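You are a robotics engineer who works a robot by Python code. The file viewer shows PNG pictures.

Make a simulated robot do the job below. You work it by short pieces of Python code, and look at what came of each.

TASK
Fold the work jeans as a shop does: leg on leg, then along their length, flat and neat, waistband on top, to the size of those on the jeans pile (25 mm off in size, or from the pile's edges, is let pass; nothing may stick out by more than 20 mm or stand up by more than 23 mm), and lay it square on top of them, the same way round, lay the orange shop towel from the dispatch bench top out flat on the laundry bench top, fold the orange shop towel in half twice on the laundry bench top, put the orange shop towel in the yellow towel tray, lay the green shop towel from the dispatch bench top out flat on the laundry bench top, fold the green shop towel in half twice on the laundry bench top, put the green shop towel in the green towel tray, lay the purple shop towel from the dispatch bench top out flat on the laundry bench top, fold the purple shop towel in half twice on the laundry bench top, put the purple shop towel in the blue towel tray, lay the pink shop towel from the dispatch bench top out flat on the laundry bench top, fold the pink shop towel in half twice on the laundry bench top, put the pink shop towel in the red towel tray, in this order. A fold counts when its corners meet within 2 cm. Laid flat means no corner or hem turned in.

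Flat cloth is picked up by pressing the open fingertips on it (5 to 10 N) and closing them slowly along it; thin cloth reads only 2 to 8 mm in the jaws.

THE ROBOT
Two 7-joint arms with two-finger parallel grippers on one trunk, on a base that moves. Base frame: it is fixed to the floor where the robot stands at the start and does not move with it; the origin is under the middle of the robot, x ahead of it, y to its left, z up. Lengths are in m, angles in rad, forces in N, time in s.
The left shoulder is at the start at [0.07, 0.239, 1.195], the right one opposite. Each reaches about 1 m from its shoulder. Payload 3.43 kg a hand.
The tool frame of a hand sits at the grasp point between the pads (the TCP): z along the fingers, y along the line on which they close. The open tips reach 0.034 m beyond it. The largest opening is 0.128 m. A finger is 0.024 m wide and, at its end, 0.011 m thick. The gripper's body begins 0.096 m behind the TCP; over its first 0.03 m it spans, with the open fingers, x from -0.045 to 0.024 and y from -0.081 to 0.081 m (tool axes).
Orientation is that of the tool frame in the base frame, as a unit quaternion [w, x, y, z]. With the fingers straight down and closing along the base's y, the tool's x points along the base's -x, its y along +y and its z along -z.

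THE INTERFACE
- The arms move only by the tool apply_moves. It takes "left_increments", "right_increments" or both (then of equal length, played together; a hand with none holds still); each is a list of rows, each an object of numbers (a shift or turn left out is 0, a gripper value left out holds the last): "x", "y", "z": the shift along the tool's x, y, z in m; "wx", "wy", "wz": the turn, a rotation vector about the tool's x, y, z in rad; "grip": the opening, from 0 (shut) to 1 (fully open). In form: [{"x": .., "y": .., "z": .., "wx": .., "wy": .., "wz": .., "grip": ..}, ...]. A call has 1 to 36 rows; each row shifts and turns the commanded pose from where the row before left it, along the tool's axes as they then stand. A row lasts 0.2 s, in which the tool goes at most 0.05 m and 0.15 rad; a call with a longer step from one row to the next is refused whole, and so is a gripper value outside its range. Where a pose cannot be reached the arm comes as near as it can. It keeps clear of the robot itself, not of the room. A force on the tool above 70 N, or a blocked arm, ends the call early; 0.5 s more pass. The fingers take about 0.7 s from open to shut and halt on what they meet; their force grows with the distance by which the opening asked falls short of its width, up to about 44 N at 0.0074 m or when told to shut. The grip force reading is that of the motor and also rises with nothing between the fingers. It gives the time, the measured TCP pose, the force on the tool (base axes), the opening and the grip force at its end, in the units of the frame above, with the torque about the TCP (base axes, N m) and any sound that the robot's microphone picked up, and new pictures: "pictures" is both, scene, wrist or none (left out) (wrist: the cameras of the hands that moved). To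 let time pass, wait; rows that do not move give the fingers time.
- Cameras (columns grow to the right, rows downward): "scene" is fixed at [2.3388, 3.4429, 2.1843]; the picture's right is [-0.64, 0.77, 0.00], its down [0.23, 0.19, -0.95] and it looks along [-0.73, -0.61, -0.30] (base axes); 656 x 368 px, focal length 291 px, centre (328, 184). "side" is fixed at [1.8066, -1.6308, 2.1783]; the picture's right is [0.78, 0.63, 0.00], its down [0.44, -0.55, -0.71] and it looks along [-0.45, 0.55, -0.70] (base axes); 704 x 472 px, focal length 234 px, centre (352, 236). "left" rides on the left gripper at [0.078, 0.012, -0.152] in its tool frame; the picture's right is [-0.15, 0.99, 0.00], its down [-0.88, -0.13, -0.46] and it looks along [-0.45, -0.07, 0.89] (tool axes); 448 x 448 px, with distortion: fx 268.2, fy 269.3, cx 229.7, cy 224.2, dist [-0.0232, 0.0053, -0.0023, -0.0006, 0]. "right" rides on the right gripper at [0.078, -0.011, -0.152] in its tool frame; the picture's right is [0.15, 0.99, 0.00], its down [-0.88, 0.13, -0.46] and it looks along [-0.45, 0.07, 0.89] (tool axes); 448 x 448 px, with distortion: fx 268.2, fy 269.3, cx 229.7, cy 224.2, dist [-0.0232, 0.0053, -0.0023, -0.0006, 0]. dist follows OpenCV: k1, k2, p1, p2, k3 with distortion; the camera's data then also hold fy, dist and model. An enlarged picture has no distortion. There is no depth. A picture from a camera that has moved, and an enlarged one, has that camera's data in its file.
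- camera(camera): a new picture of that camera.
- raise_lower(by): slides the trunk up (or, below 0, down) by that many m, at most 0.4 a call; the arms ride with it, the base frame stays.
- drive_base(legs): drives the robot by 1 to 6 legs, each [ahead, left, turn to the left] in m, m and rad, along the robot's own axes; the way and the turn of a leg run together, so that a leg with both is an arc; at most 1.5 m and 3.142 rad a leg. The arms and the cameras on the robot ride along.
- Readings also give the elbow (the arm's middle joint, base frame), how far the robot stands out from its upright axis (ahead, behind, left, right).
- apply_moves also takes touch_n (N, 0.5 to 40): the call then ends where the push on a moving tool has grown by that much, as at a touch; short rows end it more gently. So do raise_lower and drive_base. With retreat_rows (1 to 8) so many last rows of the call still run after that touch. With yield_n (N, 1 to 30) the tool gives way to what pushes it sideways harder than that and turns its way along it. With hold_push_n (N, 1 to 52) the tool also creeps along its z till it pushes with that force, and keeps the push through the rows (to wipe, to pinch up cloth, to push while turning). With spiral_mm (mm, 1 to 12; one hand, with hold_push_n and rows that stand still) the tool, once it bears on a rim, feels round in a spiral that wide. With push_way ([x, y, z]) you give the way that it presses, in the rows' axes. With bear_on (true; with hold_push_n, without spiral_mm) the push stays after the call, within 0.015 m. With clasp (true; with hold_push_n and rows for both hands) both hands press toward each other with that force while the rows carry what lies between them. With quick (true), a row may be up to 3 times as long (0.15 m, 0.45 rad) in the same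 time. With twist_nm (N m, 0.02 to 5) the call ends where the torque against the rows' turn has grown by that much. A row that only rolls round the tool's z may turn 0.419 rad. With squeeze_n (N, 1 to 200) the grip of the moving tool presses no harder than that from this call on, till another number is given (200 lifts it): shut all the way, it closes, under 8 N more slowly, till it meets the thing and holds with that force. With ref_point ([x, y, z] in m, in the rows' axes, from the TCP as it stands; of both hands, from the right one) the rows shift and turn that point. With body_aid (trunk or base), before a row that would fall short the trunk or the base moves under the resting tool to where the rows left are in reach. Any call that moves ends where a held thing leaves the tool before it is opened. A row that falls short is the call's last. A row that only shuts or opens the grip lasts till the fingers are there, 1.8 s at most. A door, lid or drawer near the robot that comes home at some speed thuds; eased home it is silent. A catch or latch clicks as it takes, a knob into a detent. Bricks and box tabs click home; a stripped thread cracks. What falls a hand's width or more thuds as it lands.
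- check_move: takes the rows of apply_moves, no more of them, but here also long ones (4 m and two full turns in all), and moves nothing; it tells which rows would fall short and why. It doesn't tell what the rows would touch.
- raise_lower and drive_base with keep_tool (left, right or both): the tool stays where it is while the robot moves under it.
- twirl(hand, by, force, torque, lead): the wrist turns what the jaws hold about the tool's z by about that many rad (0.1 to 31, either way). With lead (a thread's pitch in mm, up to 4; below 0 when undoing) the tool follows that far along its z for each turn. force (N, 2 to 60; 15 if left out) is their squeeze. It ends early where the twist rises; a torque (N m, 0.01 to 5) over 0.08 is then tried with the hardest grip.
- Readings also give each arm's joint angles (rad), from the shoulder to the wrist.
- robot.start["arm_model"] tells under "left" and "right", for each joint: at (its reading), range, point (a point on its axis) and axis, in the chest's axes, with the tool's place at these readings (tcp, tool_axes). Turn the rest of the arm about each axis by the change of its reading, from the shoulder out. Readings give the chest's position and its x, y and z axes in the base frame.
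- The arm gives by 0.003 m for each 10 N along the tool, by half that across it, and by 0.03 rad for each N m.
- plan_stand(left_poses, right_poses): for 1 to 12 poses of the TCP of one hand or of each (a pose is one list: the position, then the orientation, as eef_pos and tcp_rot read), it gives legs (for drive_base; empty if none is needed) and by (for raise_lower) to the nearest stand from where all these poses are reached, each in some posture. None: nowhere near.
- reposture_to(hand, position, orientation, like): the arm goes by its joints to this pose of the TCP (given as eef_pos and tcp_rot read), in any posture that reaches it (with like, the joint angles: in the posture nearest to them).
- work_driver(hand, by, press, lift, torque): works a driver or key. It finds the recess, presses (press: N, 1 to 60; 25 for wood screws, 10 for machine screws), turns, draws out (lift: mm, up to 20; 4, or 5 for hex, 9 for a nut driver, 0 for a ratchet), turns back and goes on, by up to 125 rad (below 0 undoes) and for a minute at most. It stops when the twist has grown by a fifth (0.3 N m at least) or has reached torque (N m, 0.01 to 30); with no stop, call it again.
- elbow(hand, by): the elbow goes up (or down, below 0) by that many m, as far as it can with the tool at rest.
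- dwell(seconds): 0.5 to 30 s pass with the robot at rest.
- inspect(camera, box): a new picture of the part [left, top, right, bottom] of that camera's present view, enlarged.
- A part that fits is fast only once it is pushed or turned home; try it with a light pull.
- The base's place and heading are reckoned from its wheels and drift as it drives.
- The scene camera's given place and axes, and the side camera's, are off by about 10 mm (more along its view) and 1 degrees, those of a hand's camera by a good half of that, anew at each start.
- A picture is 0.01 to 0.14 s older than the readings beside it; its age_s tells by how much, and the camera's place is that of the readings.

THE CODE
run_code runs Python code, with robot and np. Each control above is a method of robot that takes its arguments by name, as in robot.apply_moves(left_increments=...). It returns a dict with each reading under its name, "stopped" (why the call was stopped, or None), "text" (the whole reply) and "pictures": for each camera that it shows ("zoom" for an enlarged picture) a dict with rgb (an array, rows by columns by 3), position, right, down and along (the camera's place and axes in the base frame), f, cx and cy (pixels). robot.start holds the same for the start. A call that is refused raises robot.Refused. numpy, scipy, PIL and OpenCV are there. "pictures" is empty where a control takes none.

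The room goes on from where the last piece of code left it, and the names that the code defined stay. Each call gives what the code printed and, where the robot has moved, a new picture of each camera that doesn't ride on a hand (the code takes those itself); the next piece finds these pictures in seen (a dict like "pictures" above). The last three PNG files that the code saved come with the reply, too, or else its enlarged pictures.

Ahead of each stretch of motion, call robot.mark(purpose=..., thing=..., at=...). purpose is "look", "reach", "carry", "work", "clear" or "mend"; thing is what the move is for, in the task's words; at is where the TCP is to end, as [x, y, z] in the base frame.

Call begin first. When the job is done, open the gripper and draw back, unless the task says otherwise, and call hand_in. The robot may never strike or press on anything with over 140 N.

Request:
begin()

```text
The code runs in /workdir/runs/start0.
time: 0.0
left_eef_pos: [0.5897, -0.026, 1.189]
left_tcp_rot: [0.0, 0.0, 1.0, 0.001]
left_contact_force: [0.1, 0.0, -0.1]
left_moment: [0.02, -0.01, 0.04]
left_opening: 0.1279
left_grip_force: 0.1
left_joint angles: [1.873, 0.169, -1.381, 1.426, -1.304, 1.843, -1.819]
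left_elbow: [0.4761, 0.2771, 1.3271]
right_eef_pos: [0.4325, -0.4198, 1.1615]
right_tcp_rot: [0.0, 0.0, 1.0, 0.001]
right_contact_force: [0.6, 0.1, 0.8]
right_moment: [-0.01, -0.03, 0.0]
right_opening: 0.1281
right_grip_force: 0.0
right_joint angles: [-0.175, 2.136, 0.38, 2.086, -1.005, 1.44, -2.506]
right_elbow: [0.1417, -0.5932, 1.4262]
trunk travel left (down, up): [-0.675, 0.265]
robot x, y, heading: [-0.0011, -0.0007, 0.002]
stands out: [0.639, 0.299, 0.352, 0.686]
chest position: [0.0033, -0.0022, 1.1946]
chest axes: [[1.0, 0.0, -0.0036], [0.0, 1.0, 0.0017], [0.0036, -0.0017, 1.0]]
at 0 s; pictures: scene, side
```

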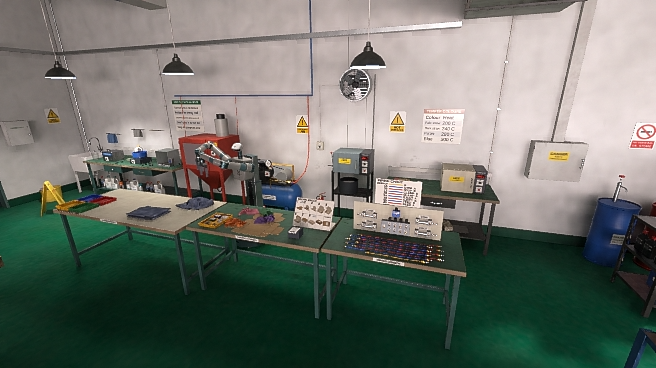

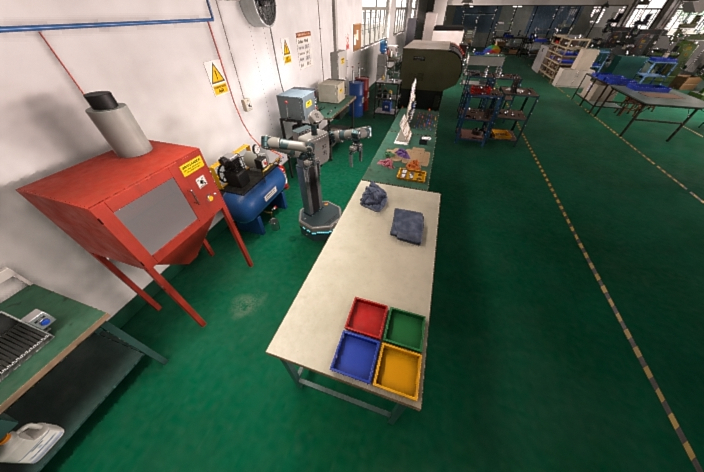

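```python
import numpy as np, json
from PIL import Image
print(robot.start.keys())
print(robot.start['arm_model'])
for k,v in robot.start['pictures'].items():
    print(k,{kk:vv for kk,vv in v.items() if kk!='rgb'})
r=robot.inspect(camera='side',box=[340,160,460,260])
r2=robot.inspect(camera='side',box=[360,120,450,200])
r3=robot.inspect(camera='scene',box=[110,180,230,240])
print({kk:vv for kk,vv in r['pictures']['zoom'].items() if kk!='rgb'}, r['pictures']['zoom']['rgb'].shape)
print(r['text'])
```

```text
dict_keys(['stopped', 'text', 'time', 'left_eef_pos', 'left_tcp_rot', 'left_contact_force', 'left_moment', 'left_opening', 'left_grip_force', 'left_joint angles', 'left_elbow', 'right_eef_pos', 'right_tcp_rot', 'right_contact_force', 'right_moment', 'right_opening', 'right_grip_force', 'right_joint angles', 'right_elbow', 'trunk travel left (down, up)', 'robot x, y, heading', 'stands out', 'chest position', 'chest axes', 'pictures', 'arm_model'])
{'left': {'at': [1.87274, 0.16912, -1.37986, 1.42558, -1.30324, 1.84342, -1.81951], 'range': [[-1.15192, 2.96706], [-0.40143, 2.56563], [-2.56563, 2.56563], [0.03491, 2.51327], [-2.86234, 2.86234], [-2.00713, 2.00713], [-3.00197, 3.00197]], 'point': [[0.0657, 0.1653, 0.0003], [0.0657, 0.2414, 0.0002], [0.1866, 0.2631, 0.0383], [0.4717, 0.2822, 0.1347], [0.527, 0.1917, 0.1725], [0.5809, -0.0218, 0.235], [0.5812, -0.0219, 0.18]], 'axis': [[0.0, -1.0, 0.0017], [-0.3008, 0.0016, 0.9537], [-0.9401, -0.1688, -0.2962], [0.3258, -0.1887, -0.9264], [-0.2355, 0.9328, -0.2728], [0.9692, 0.2462, 0.0053], [-0.0061, 0.0023, 1.0]], 'slides': [False, False, False, False, False, False, False], 'tcp': [0.5823, -0.0223, -0.001], 'tool_axes': [[-1.0, -0.0001, -0.0061], [0.0, 1.0, -0.0023], [0.0061, -0.0023, -1.0]]}, 'right': {'at': [-0.17383,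 2.13558, 0.38101, 2.08497, -1.00601, 1.4392, -2.50612], 'range': [[-1.15192, 2.96706], [-0.40143, 2.56563], [-2.56563, 2.56563], [0.03491, 2.51327], [-2.86234, 2.86234], [-2.00713, 2.00713], [-3.00197, 3.00197]], 'point': [[0.0657, -0.1613, 0.0009], [0.0657, -0.2374, 0.001], [0.0774, -0.3459, 0.069], [0.1362, -0.5924, 0.2325], [0.2403, -0.5498, 0.2362], [0.423, -0.4151, 0.207], [0.4233, -0.4153, 0.152]], 'axis': [[0.0, -1.0, 0.0017], [-0.9855, 0.0003, 0.1694], [0.0907, -0.8438, 0.5289], [-0.2336, 0.4982, 0.835], [0.7984, 0.5885, -0.1277], [-0.5938, 0.8046, -0.0052], [0.0059, -0.0021, -1.0]], 'slides': [False, False, False, False, False, False, False], 'tcp': [0.4244, -0.4156, -0.029], 'tool_axes': [[-1.0, -0.0004, -0.0059], [-0.0004, 1.0, -0.0021], [0.0059, -0.0021, -1.0]]}}
scene {'position': array([2.3388, 3.4429, 2.1843]), 'right': array([-0.6376,  0.7704,  0.    ]), 'down': array([ 0.2328,  0.1926, -0.9533]), 'along': array([-0.7344, -0.6078, -0.3022]), 'f': 291.0, 'cx': 328.0, 'cy': 184.0, 'age_s': 0.042}
right {'position': array([ 0.3546, -0.4325,  1.3119]), 'right': array([-0.1474,  0.9891,  0.0021]), 'down': array([0.881 , 0.1304, 0.4547]), 'along': array([ 0.4495,  0.069 , -0.8906]), 'f': 268.2, 'cx': 229.7, 'cy': 224.2, 'fy': 269.3, 'dist': array([-0.0232,  0.0053, -0.0023, -0.0006,  0.    ]), 'model': 'radial', 'age_s': 0.026}
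left {'position': array([ 0.5134, -0.0163,  1.3428]), 'right': array([ 1.459e-01,  9.893e-01, -2.000e-04]), 'down': array([ 0.8814, -0.1298,  0.454 ]), 'along': array([ 0.4492, -0.0665, -0.891 ]), 'f': 268.2, 'cx': 229.7, 'cy': 224.2, 'fy': 269.3, 'dist': array([-0.0232,  0.0053, -0.0023, -0.0006,  0.    ]), 'model': 'radial', 'age_s': 0.015}
side {'position': array([ 1.8066, -1.6308,  2.1783]), 'right': array([0.7773, 0.6292, 0.    ]), 'down': array([ 0.4417, -0.5456, -0.7122]), 'along': array([-0.4481,  0.5536, -0.702 ]), 'f': 234.2, 'cx': 352.0, 'cy': 236.0, 'age_s': 0.04}
{'position': array([ 1.8066, -1.6308,  2.1783]), 'right': array([0.7773, 0.6292, 0.    ]), 'down': array([ 0.4417, -0.5456, -0.7122]), 'along': array([-0.4481,  0.5536, -0.702 ]), 'f': 1105.6, 'cx': 125.4, 'cy': 358.7, 'age_s': 0.04} (472, 704, 3)
4.72 times; it has an f, cx and cy of its own
at 0 s; pictures: 002_zoom.png, 003_zoom.png, 004_zoom.png
```

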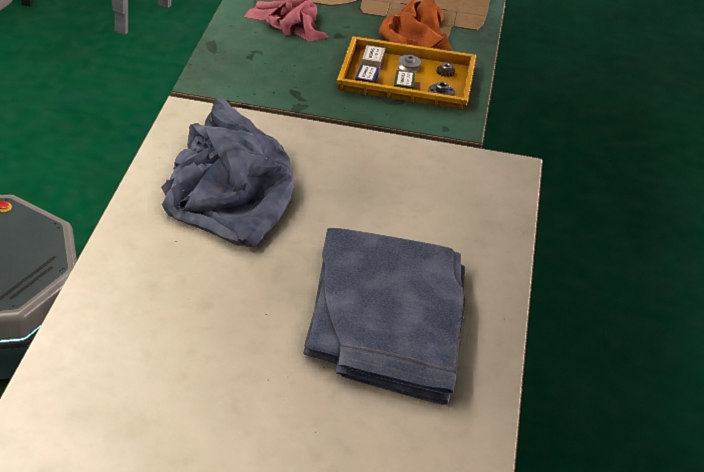

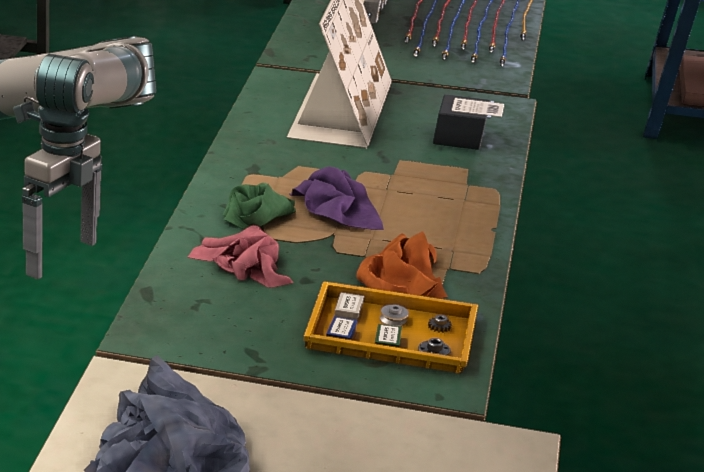

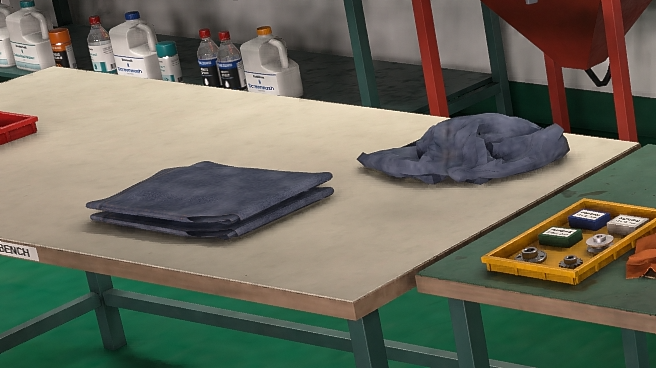

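```python
def save(p,name):
    Image.fromarray(p['rgb']).save(name)
L=robot.camera(camera='left')['pictures']['left']
R=robot.camera(camera='right')['pictures']['right']
Image.fromarray(np.hstack([L['rgb'],R['rgb']])).resize((1792,896),Image.LANCZOS).save('lr.png')
r=robot.inspect(camera='side',box=[250,160,470,420])
save(r['pictures']['zoom'],'a.png')
r=robot.inspect(camera='scene',box=[30,130,360,320])
save(r['pictures']['zoom'],'b.png')
```

```text
at 0 s; pictures: lr.png, a.png, b.png
```

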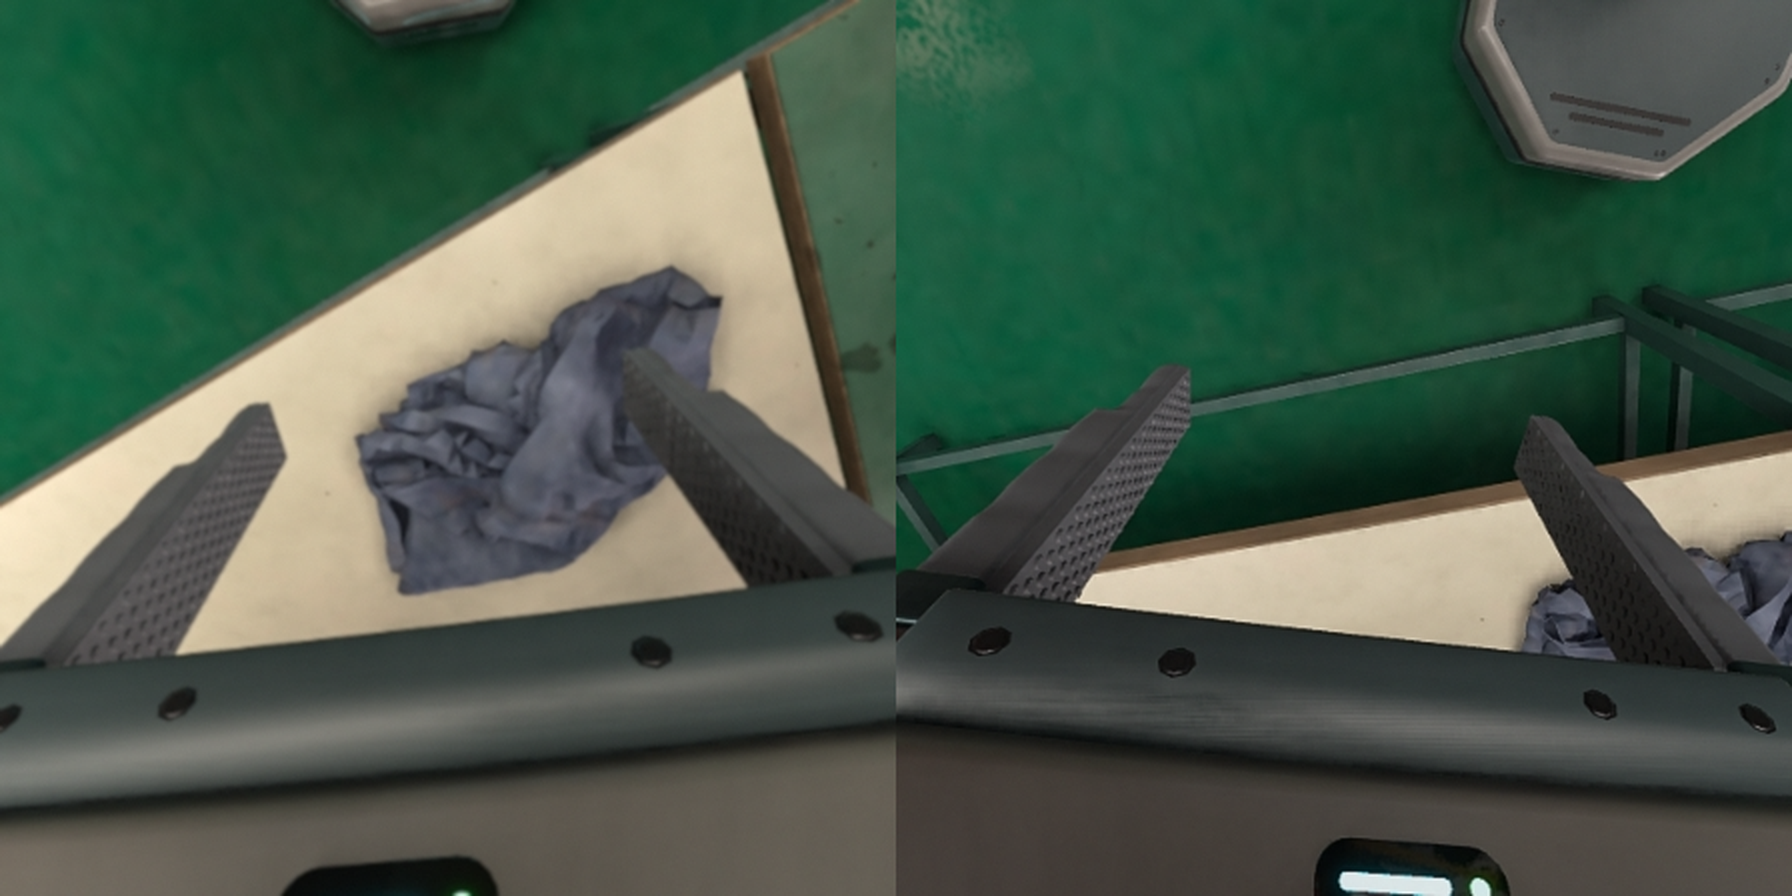

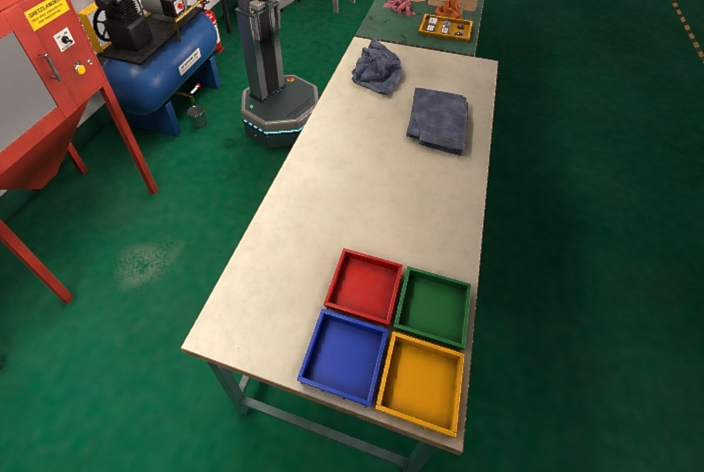

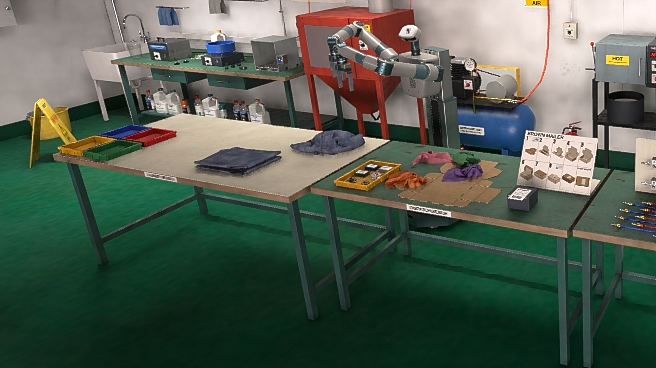

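```python
import cv2
from scipy.spatial.transform import Rotation as Rot
def ray(p,u,v):
    if 'dist' in p and p.get('dist') is not None:
        K=np.array([[p['f'],0,p['cx']],[0,p.get('fy',p['f']),p['cy']],[0,0,1]])
        xy=cv2.undistortPoints(np.array([[[u,v]]],float),K,np.array(p['dist'],float))[0,0]
    else:
        xy=[(u-p['cx'])/p['f'],(v-p['cy'])/p.get('fy',p['f'])]
    d=xy[0]*np.array(p['right'])+xy[1]*np.array(p['down'])+np.array(p['along'])
    return np.array(p['position'],float),d/np.linalg.norm(d)
def onz(p,u,v,z):
    o,d=ray(p,u,v); return o+d*(z-o[2])/d[2]
def proj(p,P):
    P=np.asarray(P,float); q=P-np.array(p['position'])
    zz=q@np.array(p['along']); x=q@np.array(p['right'])/zz; y=q@np.array(p['down'])/zz
    if 'dist' in p and p.get('dist') is not None:
        k1,k2,p1,p2,k3=p['dist']; r2=x*x+y*y; s=1+k1*r2+k2*r2*r2+k3*r2**3
        x,y=x*s+2*p1*x*y+p2*(r2+2*x*x), y*s+p1*(r2+2*y*y)+2*p2*x*y
    u=x*p['f']+p['cx']; v=y*p.get('fy',p['f'])+p['cy']
    u=np.where(zz>0.01,u,-1e4)
    return np.stack([u,v],-1)
def tri(*obs):
    A=np.zeros((3,3));b=np.zeros(3);rs=[]
    for p,u,v in obs:
        o,d=ray(p,u,v);M=np.eye(3)-np.outer(d,d);A+=M;b+=M@o;rs.append((o,M))
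    X=np.linalg.solve(A,b)
    return X,[round(float(np.linalg.norm(M@(X-o))),4) for o,M in rs]
def zoom(cam,box):
    return robot.inspect(camera=cam,box=[int(b) for b in box])['pictures']['zoom']
z1=zoom('side',[340,160,460,260]); z3=zoom('scene',[110,180,230,240])
print(tri((z1,169,96),(z3,640,143)))
print(tri((z1,169,96),(z3,640,143),(L,744/2,70/2)))
print(tri((z1,169,96),(L,744/2,70/2)))
print(tri((z1,543,158),(z3,354,303)))
z4=zoom('side',[250,320,330,380]); z5=zoom('side',[380,370,460,430]); z6=zoom('scene',[40,180,150,240])
save(z4,'a.png');save(z5,'b.png');save(z6,'c.png')
```

```text
(array([0.46162618, 0.18857186, 0.81276115]), [0.0043, 0.0043])
(array([0.46660019, 0.20642301, 0.81740023]), [0.0185, 0.0056, 0.0178])
(array([0.45904225, 0.22134621, 0.7972628 ]), [0.016, 0.016])
(array([1.25125501, 0.49332642, 0.80890708]), [0.0054, 0.0054])
at 0 s; pictures: a.png, b.png, c.png
```

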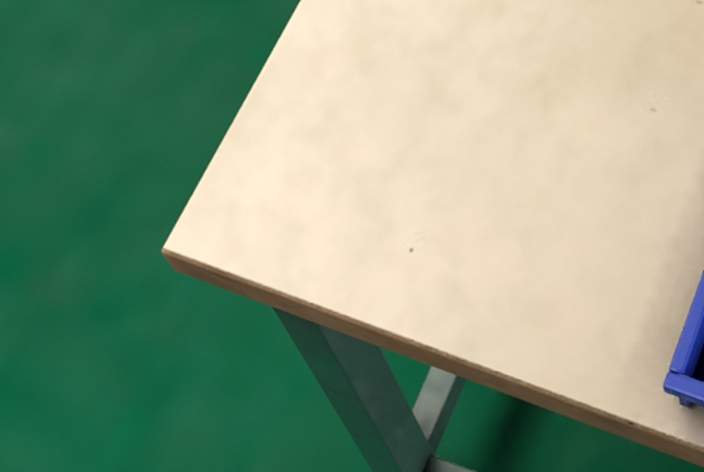

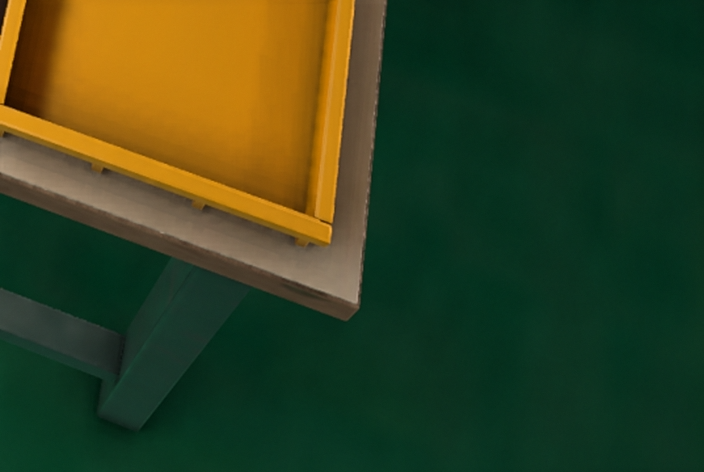

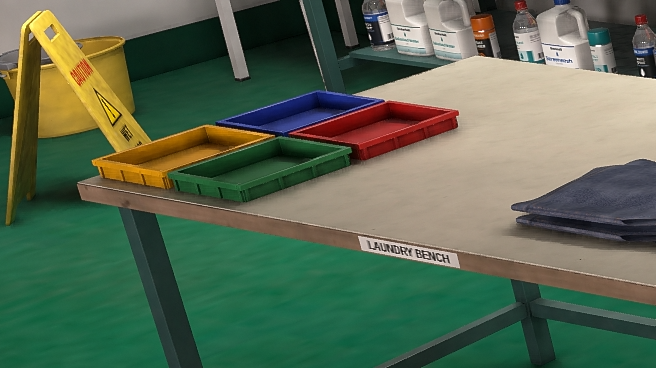

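```python
C=[tri((z1,169,96),(z3,640,143))[0],tri((z1,543,158),(z3,354,303))[0],tri((z5,358,306),(z6,78,183))[0],tri((z4,163,249),(z6,476,56))[0]]
for c in C: print(c)
print(tri((z5,358,306),(z6,78,183)),tri((z4,163,249),(z6,476,56)))
for i in range(4):
    d=C[(i+1)%4]-C[i]; print(np.linalg.norm(d),np.degrees(np.arctan2(d[1],d[0])))
for z in (0.8,0.81,0.82):
    Cs=[onz(z1,169,96,z),onz(z1,543,158,z),onz(z5,358,306,z),onz(z4,163,249,z)]
    print(z,np.round(Cs,3).tolist())
    for i in range(4):
        d=Cs[(i+1)%4]-Cs[i]; print('  ',round(np.linalg.norm(d),3),round(np.degrees(np.arctan2(d[1],d[0])),2))
print(onz(L,372,35,0.81),onz(L,0,250,0.81))
```

```text
[0.46162618 0.18857186 0.81276115]
[1.25125501 0.49332642 0.80890708]
[ 1.93365552 -1.25609938  0.80491574]
[ 1.14484824 -1.56255225  0.8135096 ]
(array([ 1.93365552, -1.25609938,  0.80491574]), [0.0084, 0.0084]) (array([ 1.14484824, -1.56255225,  0.8135096 ]), [0.0054, 0.0054])
0.8464064588535486 21.103925295650654
1.8778117646031758 -68.6906789925156
0.8462884484445704 -158.7687734755817
1.8796884278417794 111.31383894205281
0.8 [[0.455, 0.201, 0.8], [1.242, 0.512, 0.8], [1.926, -1.254, 0.8], [1.132, -1.561, 0.8]]
   0.846 21.56
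   1.894 -68.83
   0.851 -158.83
   1.888 111.02
0.81 [[0.465, 0.188, 0.81], [1.246, 0.496, 0.81], [1.925, -1.257, 0.81], [1.137, -1.562, 0.81]]
   0.84 21.56
   1.88 -68.83
   0.845 -158.83
   1.874 111.02
0.82 [[0.475, 0.174, 0.82], [1.25, 0.481, 0.82], [1.924, -1.26, 0.82], [1.142, -1.562, 0.82]]
   0.834 21.56
   1.866 -68.83
   0.838 -158.83
   1.86 111.02
[0.47047045 0.22856502 0.81      ] [ 0.77148244 -0.60725479  0.81      ]
at 0 s; pictures: none, as the robot has not moved
```

```python
ZT=0.81
TH=np.radians(21.2); O=np.array([0.465,0.19,0.0])
EU=np.array([np.cos(TH),np.sin(TH),0]); EV=np.array([-np.sin(TH),np.cos(TH),0]); EZ=np.array([0,0,1.])
def T2B(u,v,z=0): return O+u*EU+v*EV+z*EZ
def B2T(P):
    P=np.asarray(P)-O; return np.array([P@EU,P@EV,P@EZ])
SIDE={k:v for k,v in robot.start['pictures']['side'].items()}
SCENE={k:v for k,v in robot.start['pictures']['scene'].items()}
def grid_pts(u0,u1,v0,v1,z,res):
    # picture: up = +u (away from robot), left = +v
    us=np.arange(u1,u0,-res); vs=np.arange(v1,v0,-res)
    U,V=np.meshgrid(us,vs,indexing='ij')
    return O+U[...,None]*EU+V[...,None]*EV+z*EZ
def warp(p,P):
    uv=proj(p,P).astype(np.float32)
    img=cv2.remap(p['rgb'],uv[...,0]-0.5,uv[...,1]-0.5,cv2.INTER_CUBIC)
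    h,w=p['rgb'].shape[:2]
    m=(uv[...,0]>2)&(uv[...,0]<w-2)&(uv[...,1]>2)&(uv[...,1]<h-2)
    return img,m
def draw_grid(img,u0,u1,v0,v1,res,step=0.1):
    img=img.copy(); ov=img.copy()
    for u in np.arange(np.ceil(u0/step-1e-6)*step,u1,step):
        r=int(round((u1-u)/res)); cv2.line(ov,(0,r),(img.shape[1],r),(255,255,0),1)
    for v in np.arange(np.ceil(v0/step-1e-6)*step,v1,step):
        c=int(round((v1-v)/res)); cv2.line(ov,(c,0),(c,img.shape[0]),(255,255,0),1)
    img=cv2.addWeighted(ov,0.25,img,0.75,0)
    for u in np.arange(np.ceil(u0/step-1e-6)*step,u1,step):
        r=int(round((u1-u)/res)); cv2.putText(img,'%.2f'%u,(2,r-2),cv2.FONT_HERSHEY_SIMPLEX,0.4,(255,0,0),1,cv2.LINE_AA)
    for v in np.arange(np.ceil(v0/step-1e-6)*step,v1,step):
        c=int(round((v1-v)/res)); cv2.putText(img,'%.2f'%v,(c+2,12),cv2.FONT_HERSHEY_SIMPLEX,0.4,(255,0,0),1,cv2.LINE_AA)
    return img
def mosaic(cam,P,zoomf=5.0):
    base={'side':SIDE,'scene':SCENE}[cam]
    H,W=base['rgb'].shape[:2]
    uv=proj(base,P); x0,x1=max(0,uv[...,0].min()-2),min(W,uv[...,0].max()+2); y0,y1=max(0,uv[...,1].min()-2),min(H,uv[...,1].max()+2)
    tw,th=int(W/zoomf),int(H/zoomf)
    out=np.zeros(P.shape[:2]+(3,),np.uint8)
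    nx=max(1,int(np.ceil((x1-x0-4)/(tw-4)))); ny=max(1,int(np.ceil((y1-y0-4)/(th-4))))
    for yy in (np.linspace(y0,y1-th,ny) if ny>1 else [(y0+y1-th)/2]):
        for xx in (np.linspace(x0,x1-tw,nx) if nx>1 else [(x0+x1-tw)/2]):
            xx=int(np.clip(xx,0,W-tw));yy=int(np.clip(yy,0,H-th))
            if not ((uv[...,0]>xx)&(uv[...,0]<xx+tw)&(uv[...,1]>yy)&(uv[...,1]<yy+th)).any(): continue
            p=zoom(cam,[xx,yy,xx+tw,yy+th]); im,m=warp(p,P); out[m]=im[m]
    return out
def ortho(u0,u1,v0,v1,z=None,res=0.0015,cam='side',name='o.png',step=0.1,zoomf=5.0):
    z=ZT if z is None else z
    P=grid_pts(u0,u1,v0,v1,z,res)
    img=mosaic(cam,P,zoomf) if isinstance(cam,str) else (lambda a:a[0]*a[1][...,None])(warp(cam,P)).astype(np.uint8)
    if name: Image.fromarray(draw_grid(img,u0,u1,v0,v1,res,step)).save(name)
    return img
ortho(-0.1,0.95,-1.95,0.9,res=0.0016,name='a.png',zoomf=4)
ortho(0.3,0.85,-0.8,-0.2,z=0.84,res=0.0006,name='b.png',zoomf=6,step=0.05);
ortho(0.0,0.5,-0.55,0.05,z=0.84,res=0.0006,name='c.png',zoomf=6,step=0.05);
```

```text
at 0 s; pictures: a.png, b.png, c.png
```

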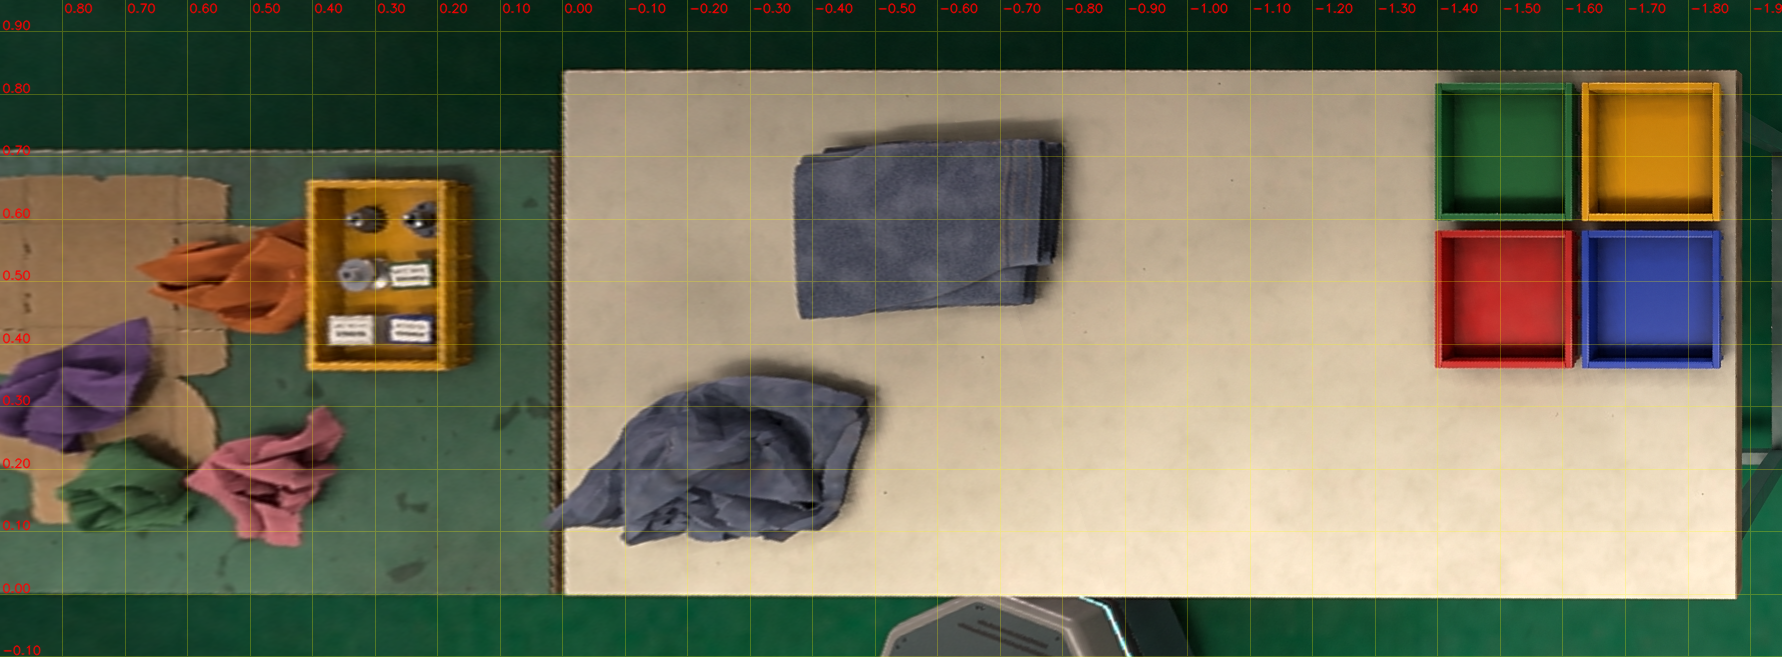

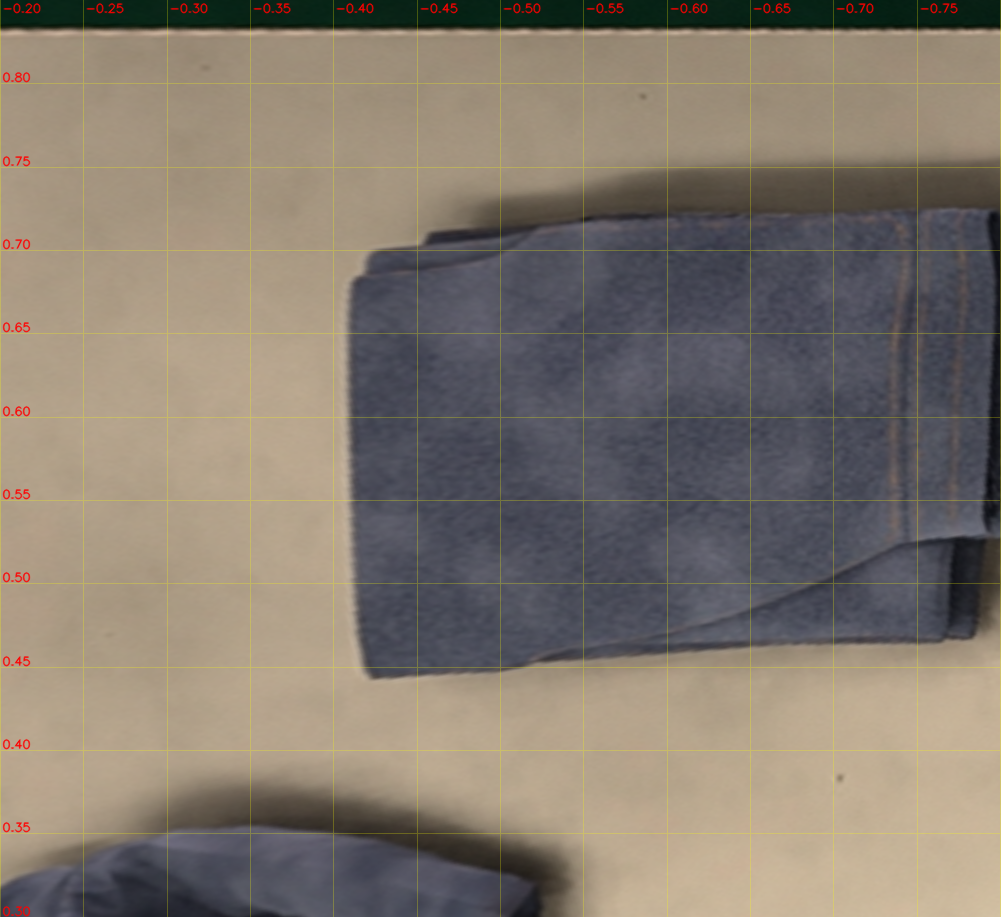

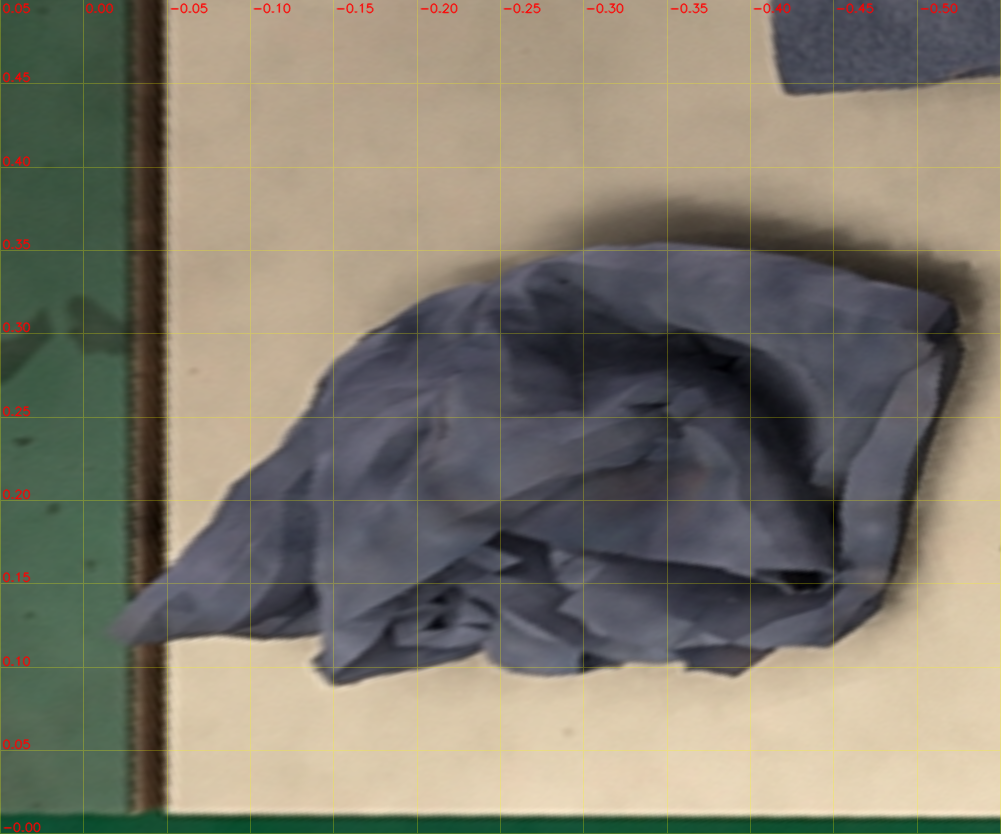

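```python
import time
def mos(cam,box,n=2,name=None):
    # n x n enlarged tiles of a hand camera, glued in one undistorted picture
    x0,y0,x1,y1=box; base=robot.camera(camera=cam)['pictures'][cam]
    tiles=[]
    xs=np.linspace(x0,x1,n+1); ys=np.linspace(y0,y1,n+1)
    for j in range(n):
        for i in range(n):
            H,W=base['rgb'].shape[:2]
            tiles.append(zoom(cam,[max(0,xs[i]-3),max(0,ys[j]-3),min(W,xs[i+1]+3),min(H,ys[j+1]+3)]))
    f=tiles[0]['f']; s=f/base['f']
    Wd,Hd=int((x1-x0)*s),int((y1-y0)*s)
    v=dict(position=tiles[0]['position'],right=tiles[0]['right'],down=tiles[0]['down'],along=tiles[0]['along'],f=f,cx=(base['cx']-x0)*s,cy=(base['cy']-y0)*s)
    U,V=np.meshgrid(np.arange(Wd)+0.5,np.arange(Hd)+0.5)
    P=v['position']+((U-v['cx'])/f)[...,None]*v['right']+((V-v['cy'])/f)[...,None]*v['down']+v['along']
    out=np.zeros((Hd,Wd,3),np.uint8)
    for t in tiles:
        im,m=warp(t,P); out[m]=im[m]
    v['rgb']=out
    if name: Image.fromarray(out).save(name)
    return v
def bright(img,g=0.65):
    return (255*(img/255.)**g).astype(np.uint8)
JL=mos('left',[170,115,370,315],3); Image.fromarray(bright(JL['rgb'])).save('a.png')
zs=zoom('scene',[118,195,178,228]); Image.fromarray(bright(zs['rgb'])).resize((1312,736),Image.LANCZOS).save('b.png')
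zs2=zoom('side',[380,200,440,250]); Image.fromarray(bright(zs2['rgb'])).resize((1408,944),Image.LANCZOS).save('c.png')
```

```text
at 0 s; pictures: a.png, b.png, c.png
```

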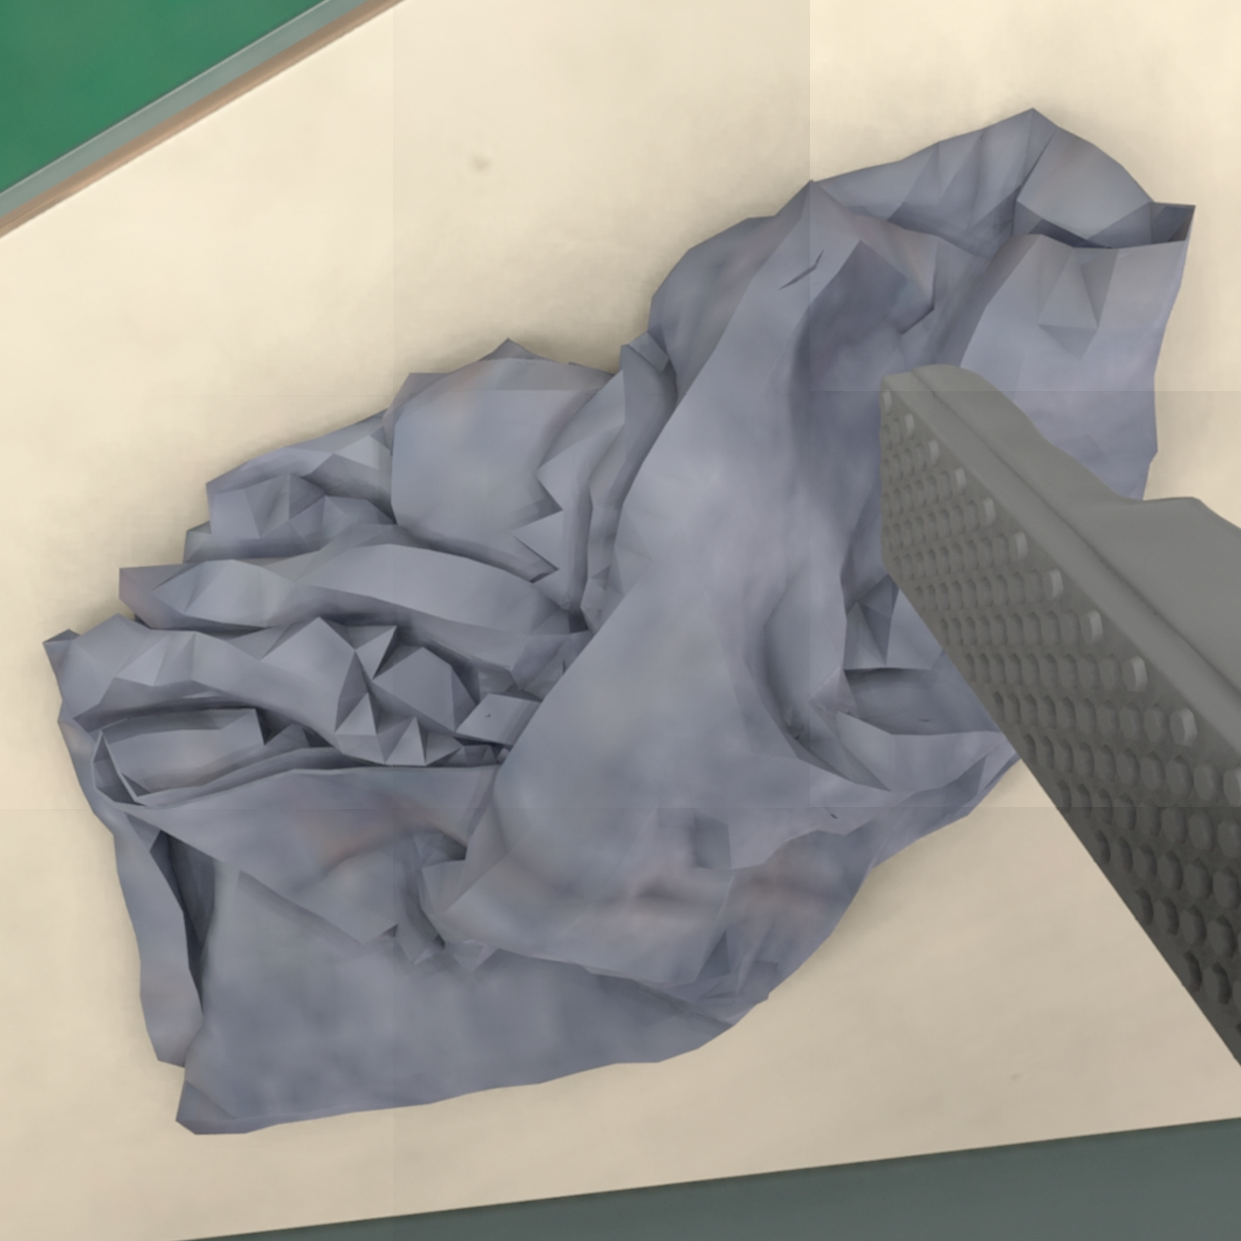

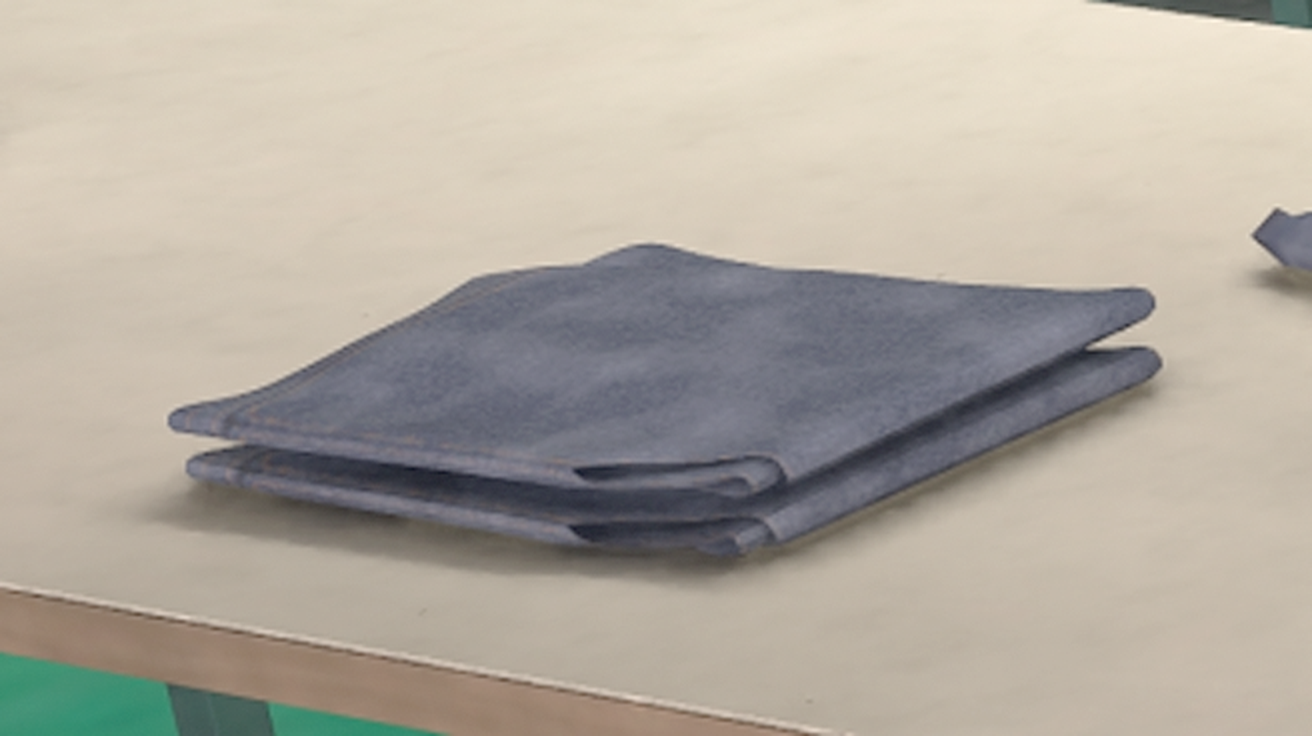

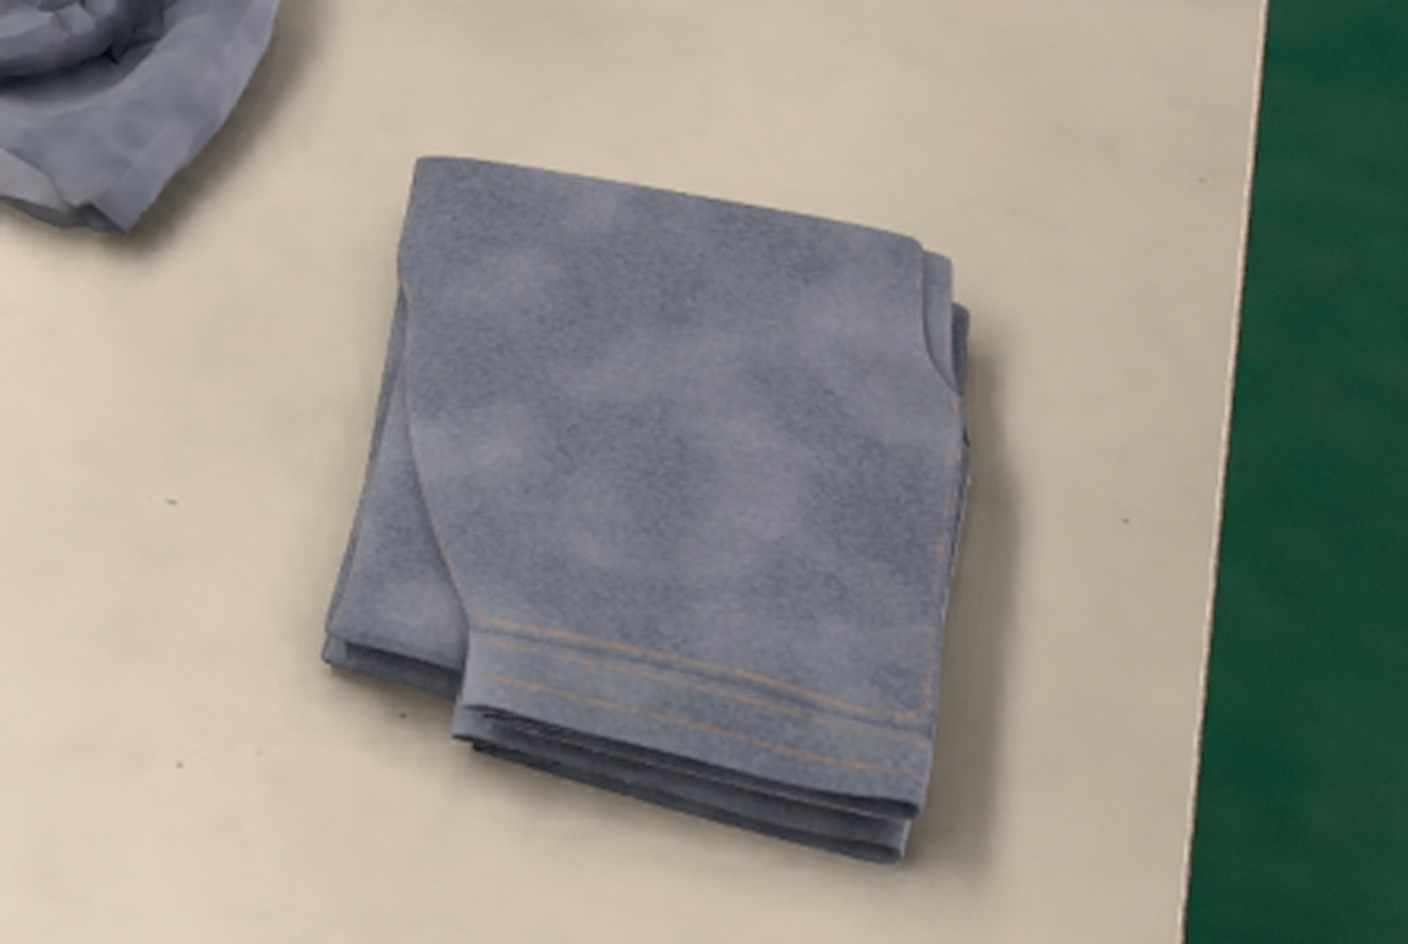

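```python
zb=zoom('side',[285,170,375,245]); Image.fromarray(bright(zb['rgb'])).resize((1408,944),Image.LANCZOS).save('a.png')
zc=zoom('scene',[170,205,290,300]); Image.fromarray(bright(zc['rgb'])).resize((1312,736),Image.LANCZOS).save('b.png')
RR=mos('right',[224,0,448,224],2); Image.fromarray(bright(RR['rgb'])).save('c.png'); print(RR['rgb'].shape)
```

```text
(839, 839, 3)
at 0 s; pictures: a.png, b.png, c.png
```

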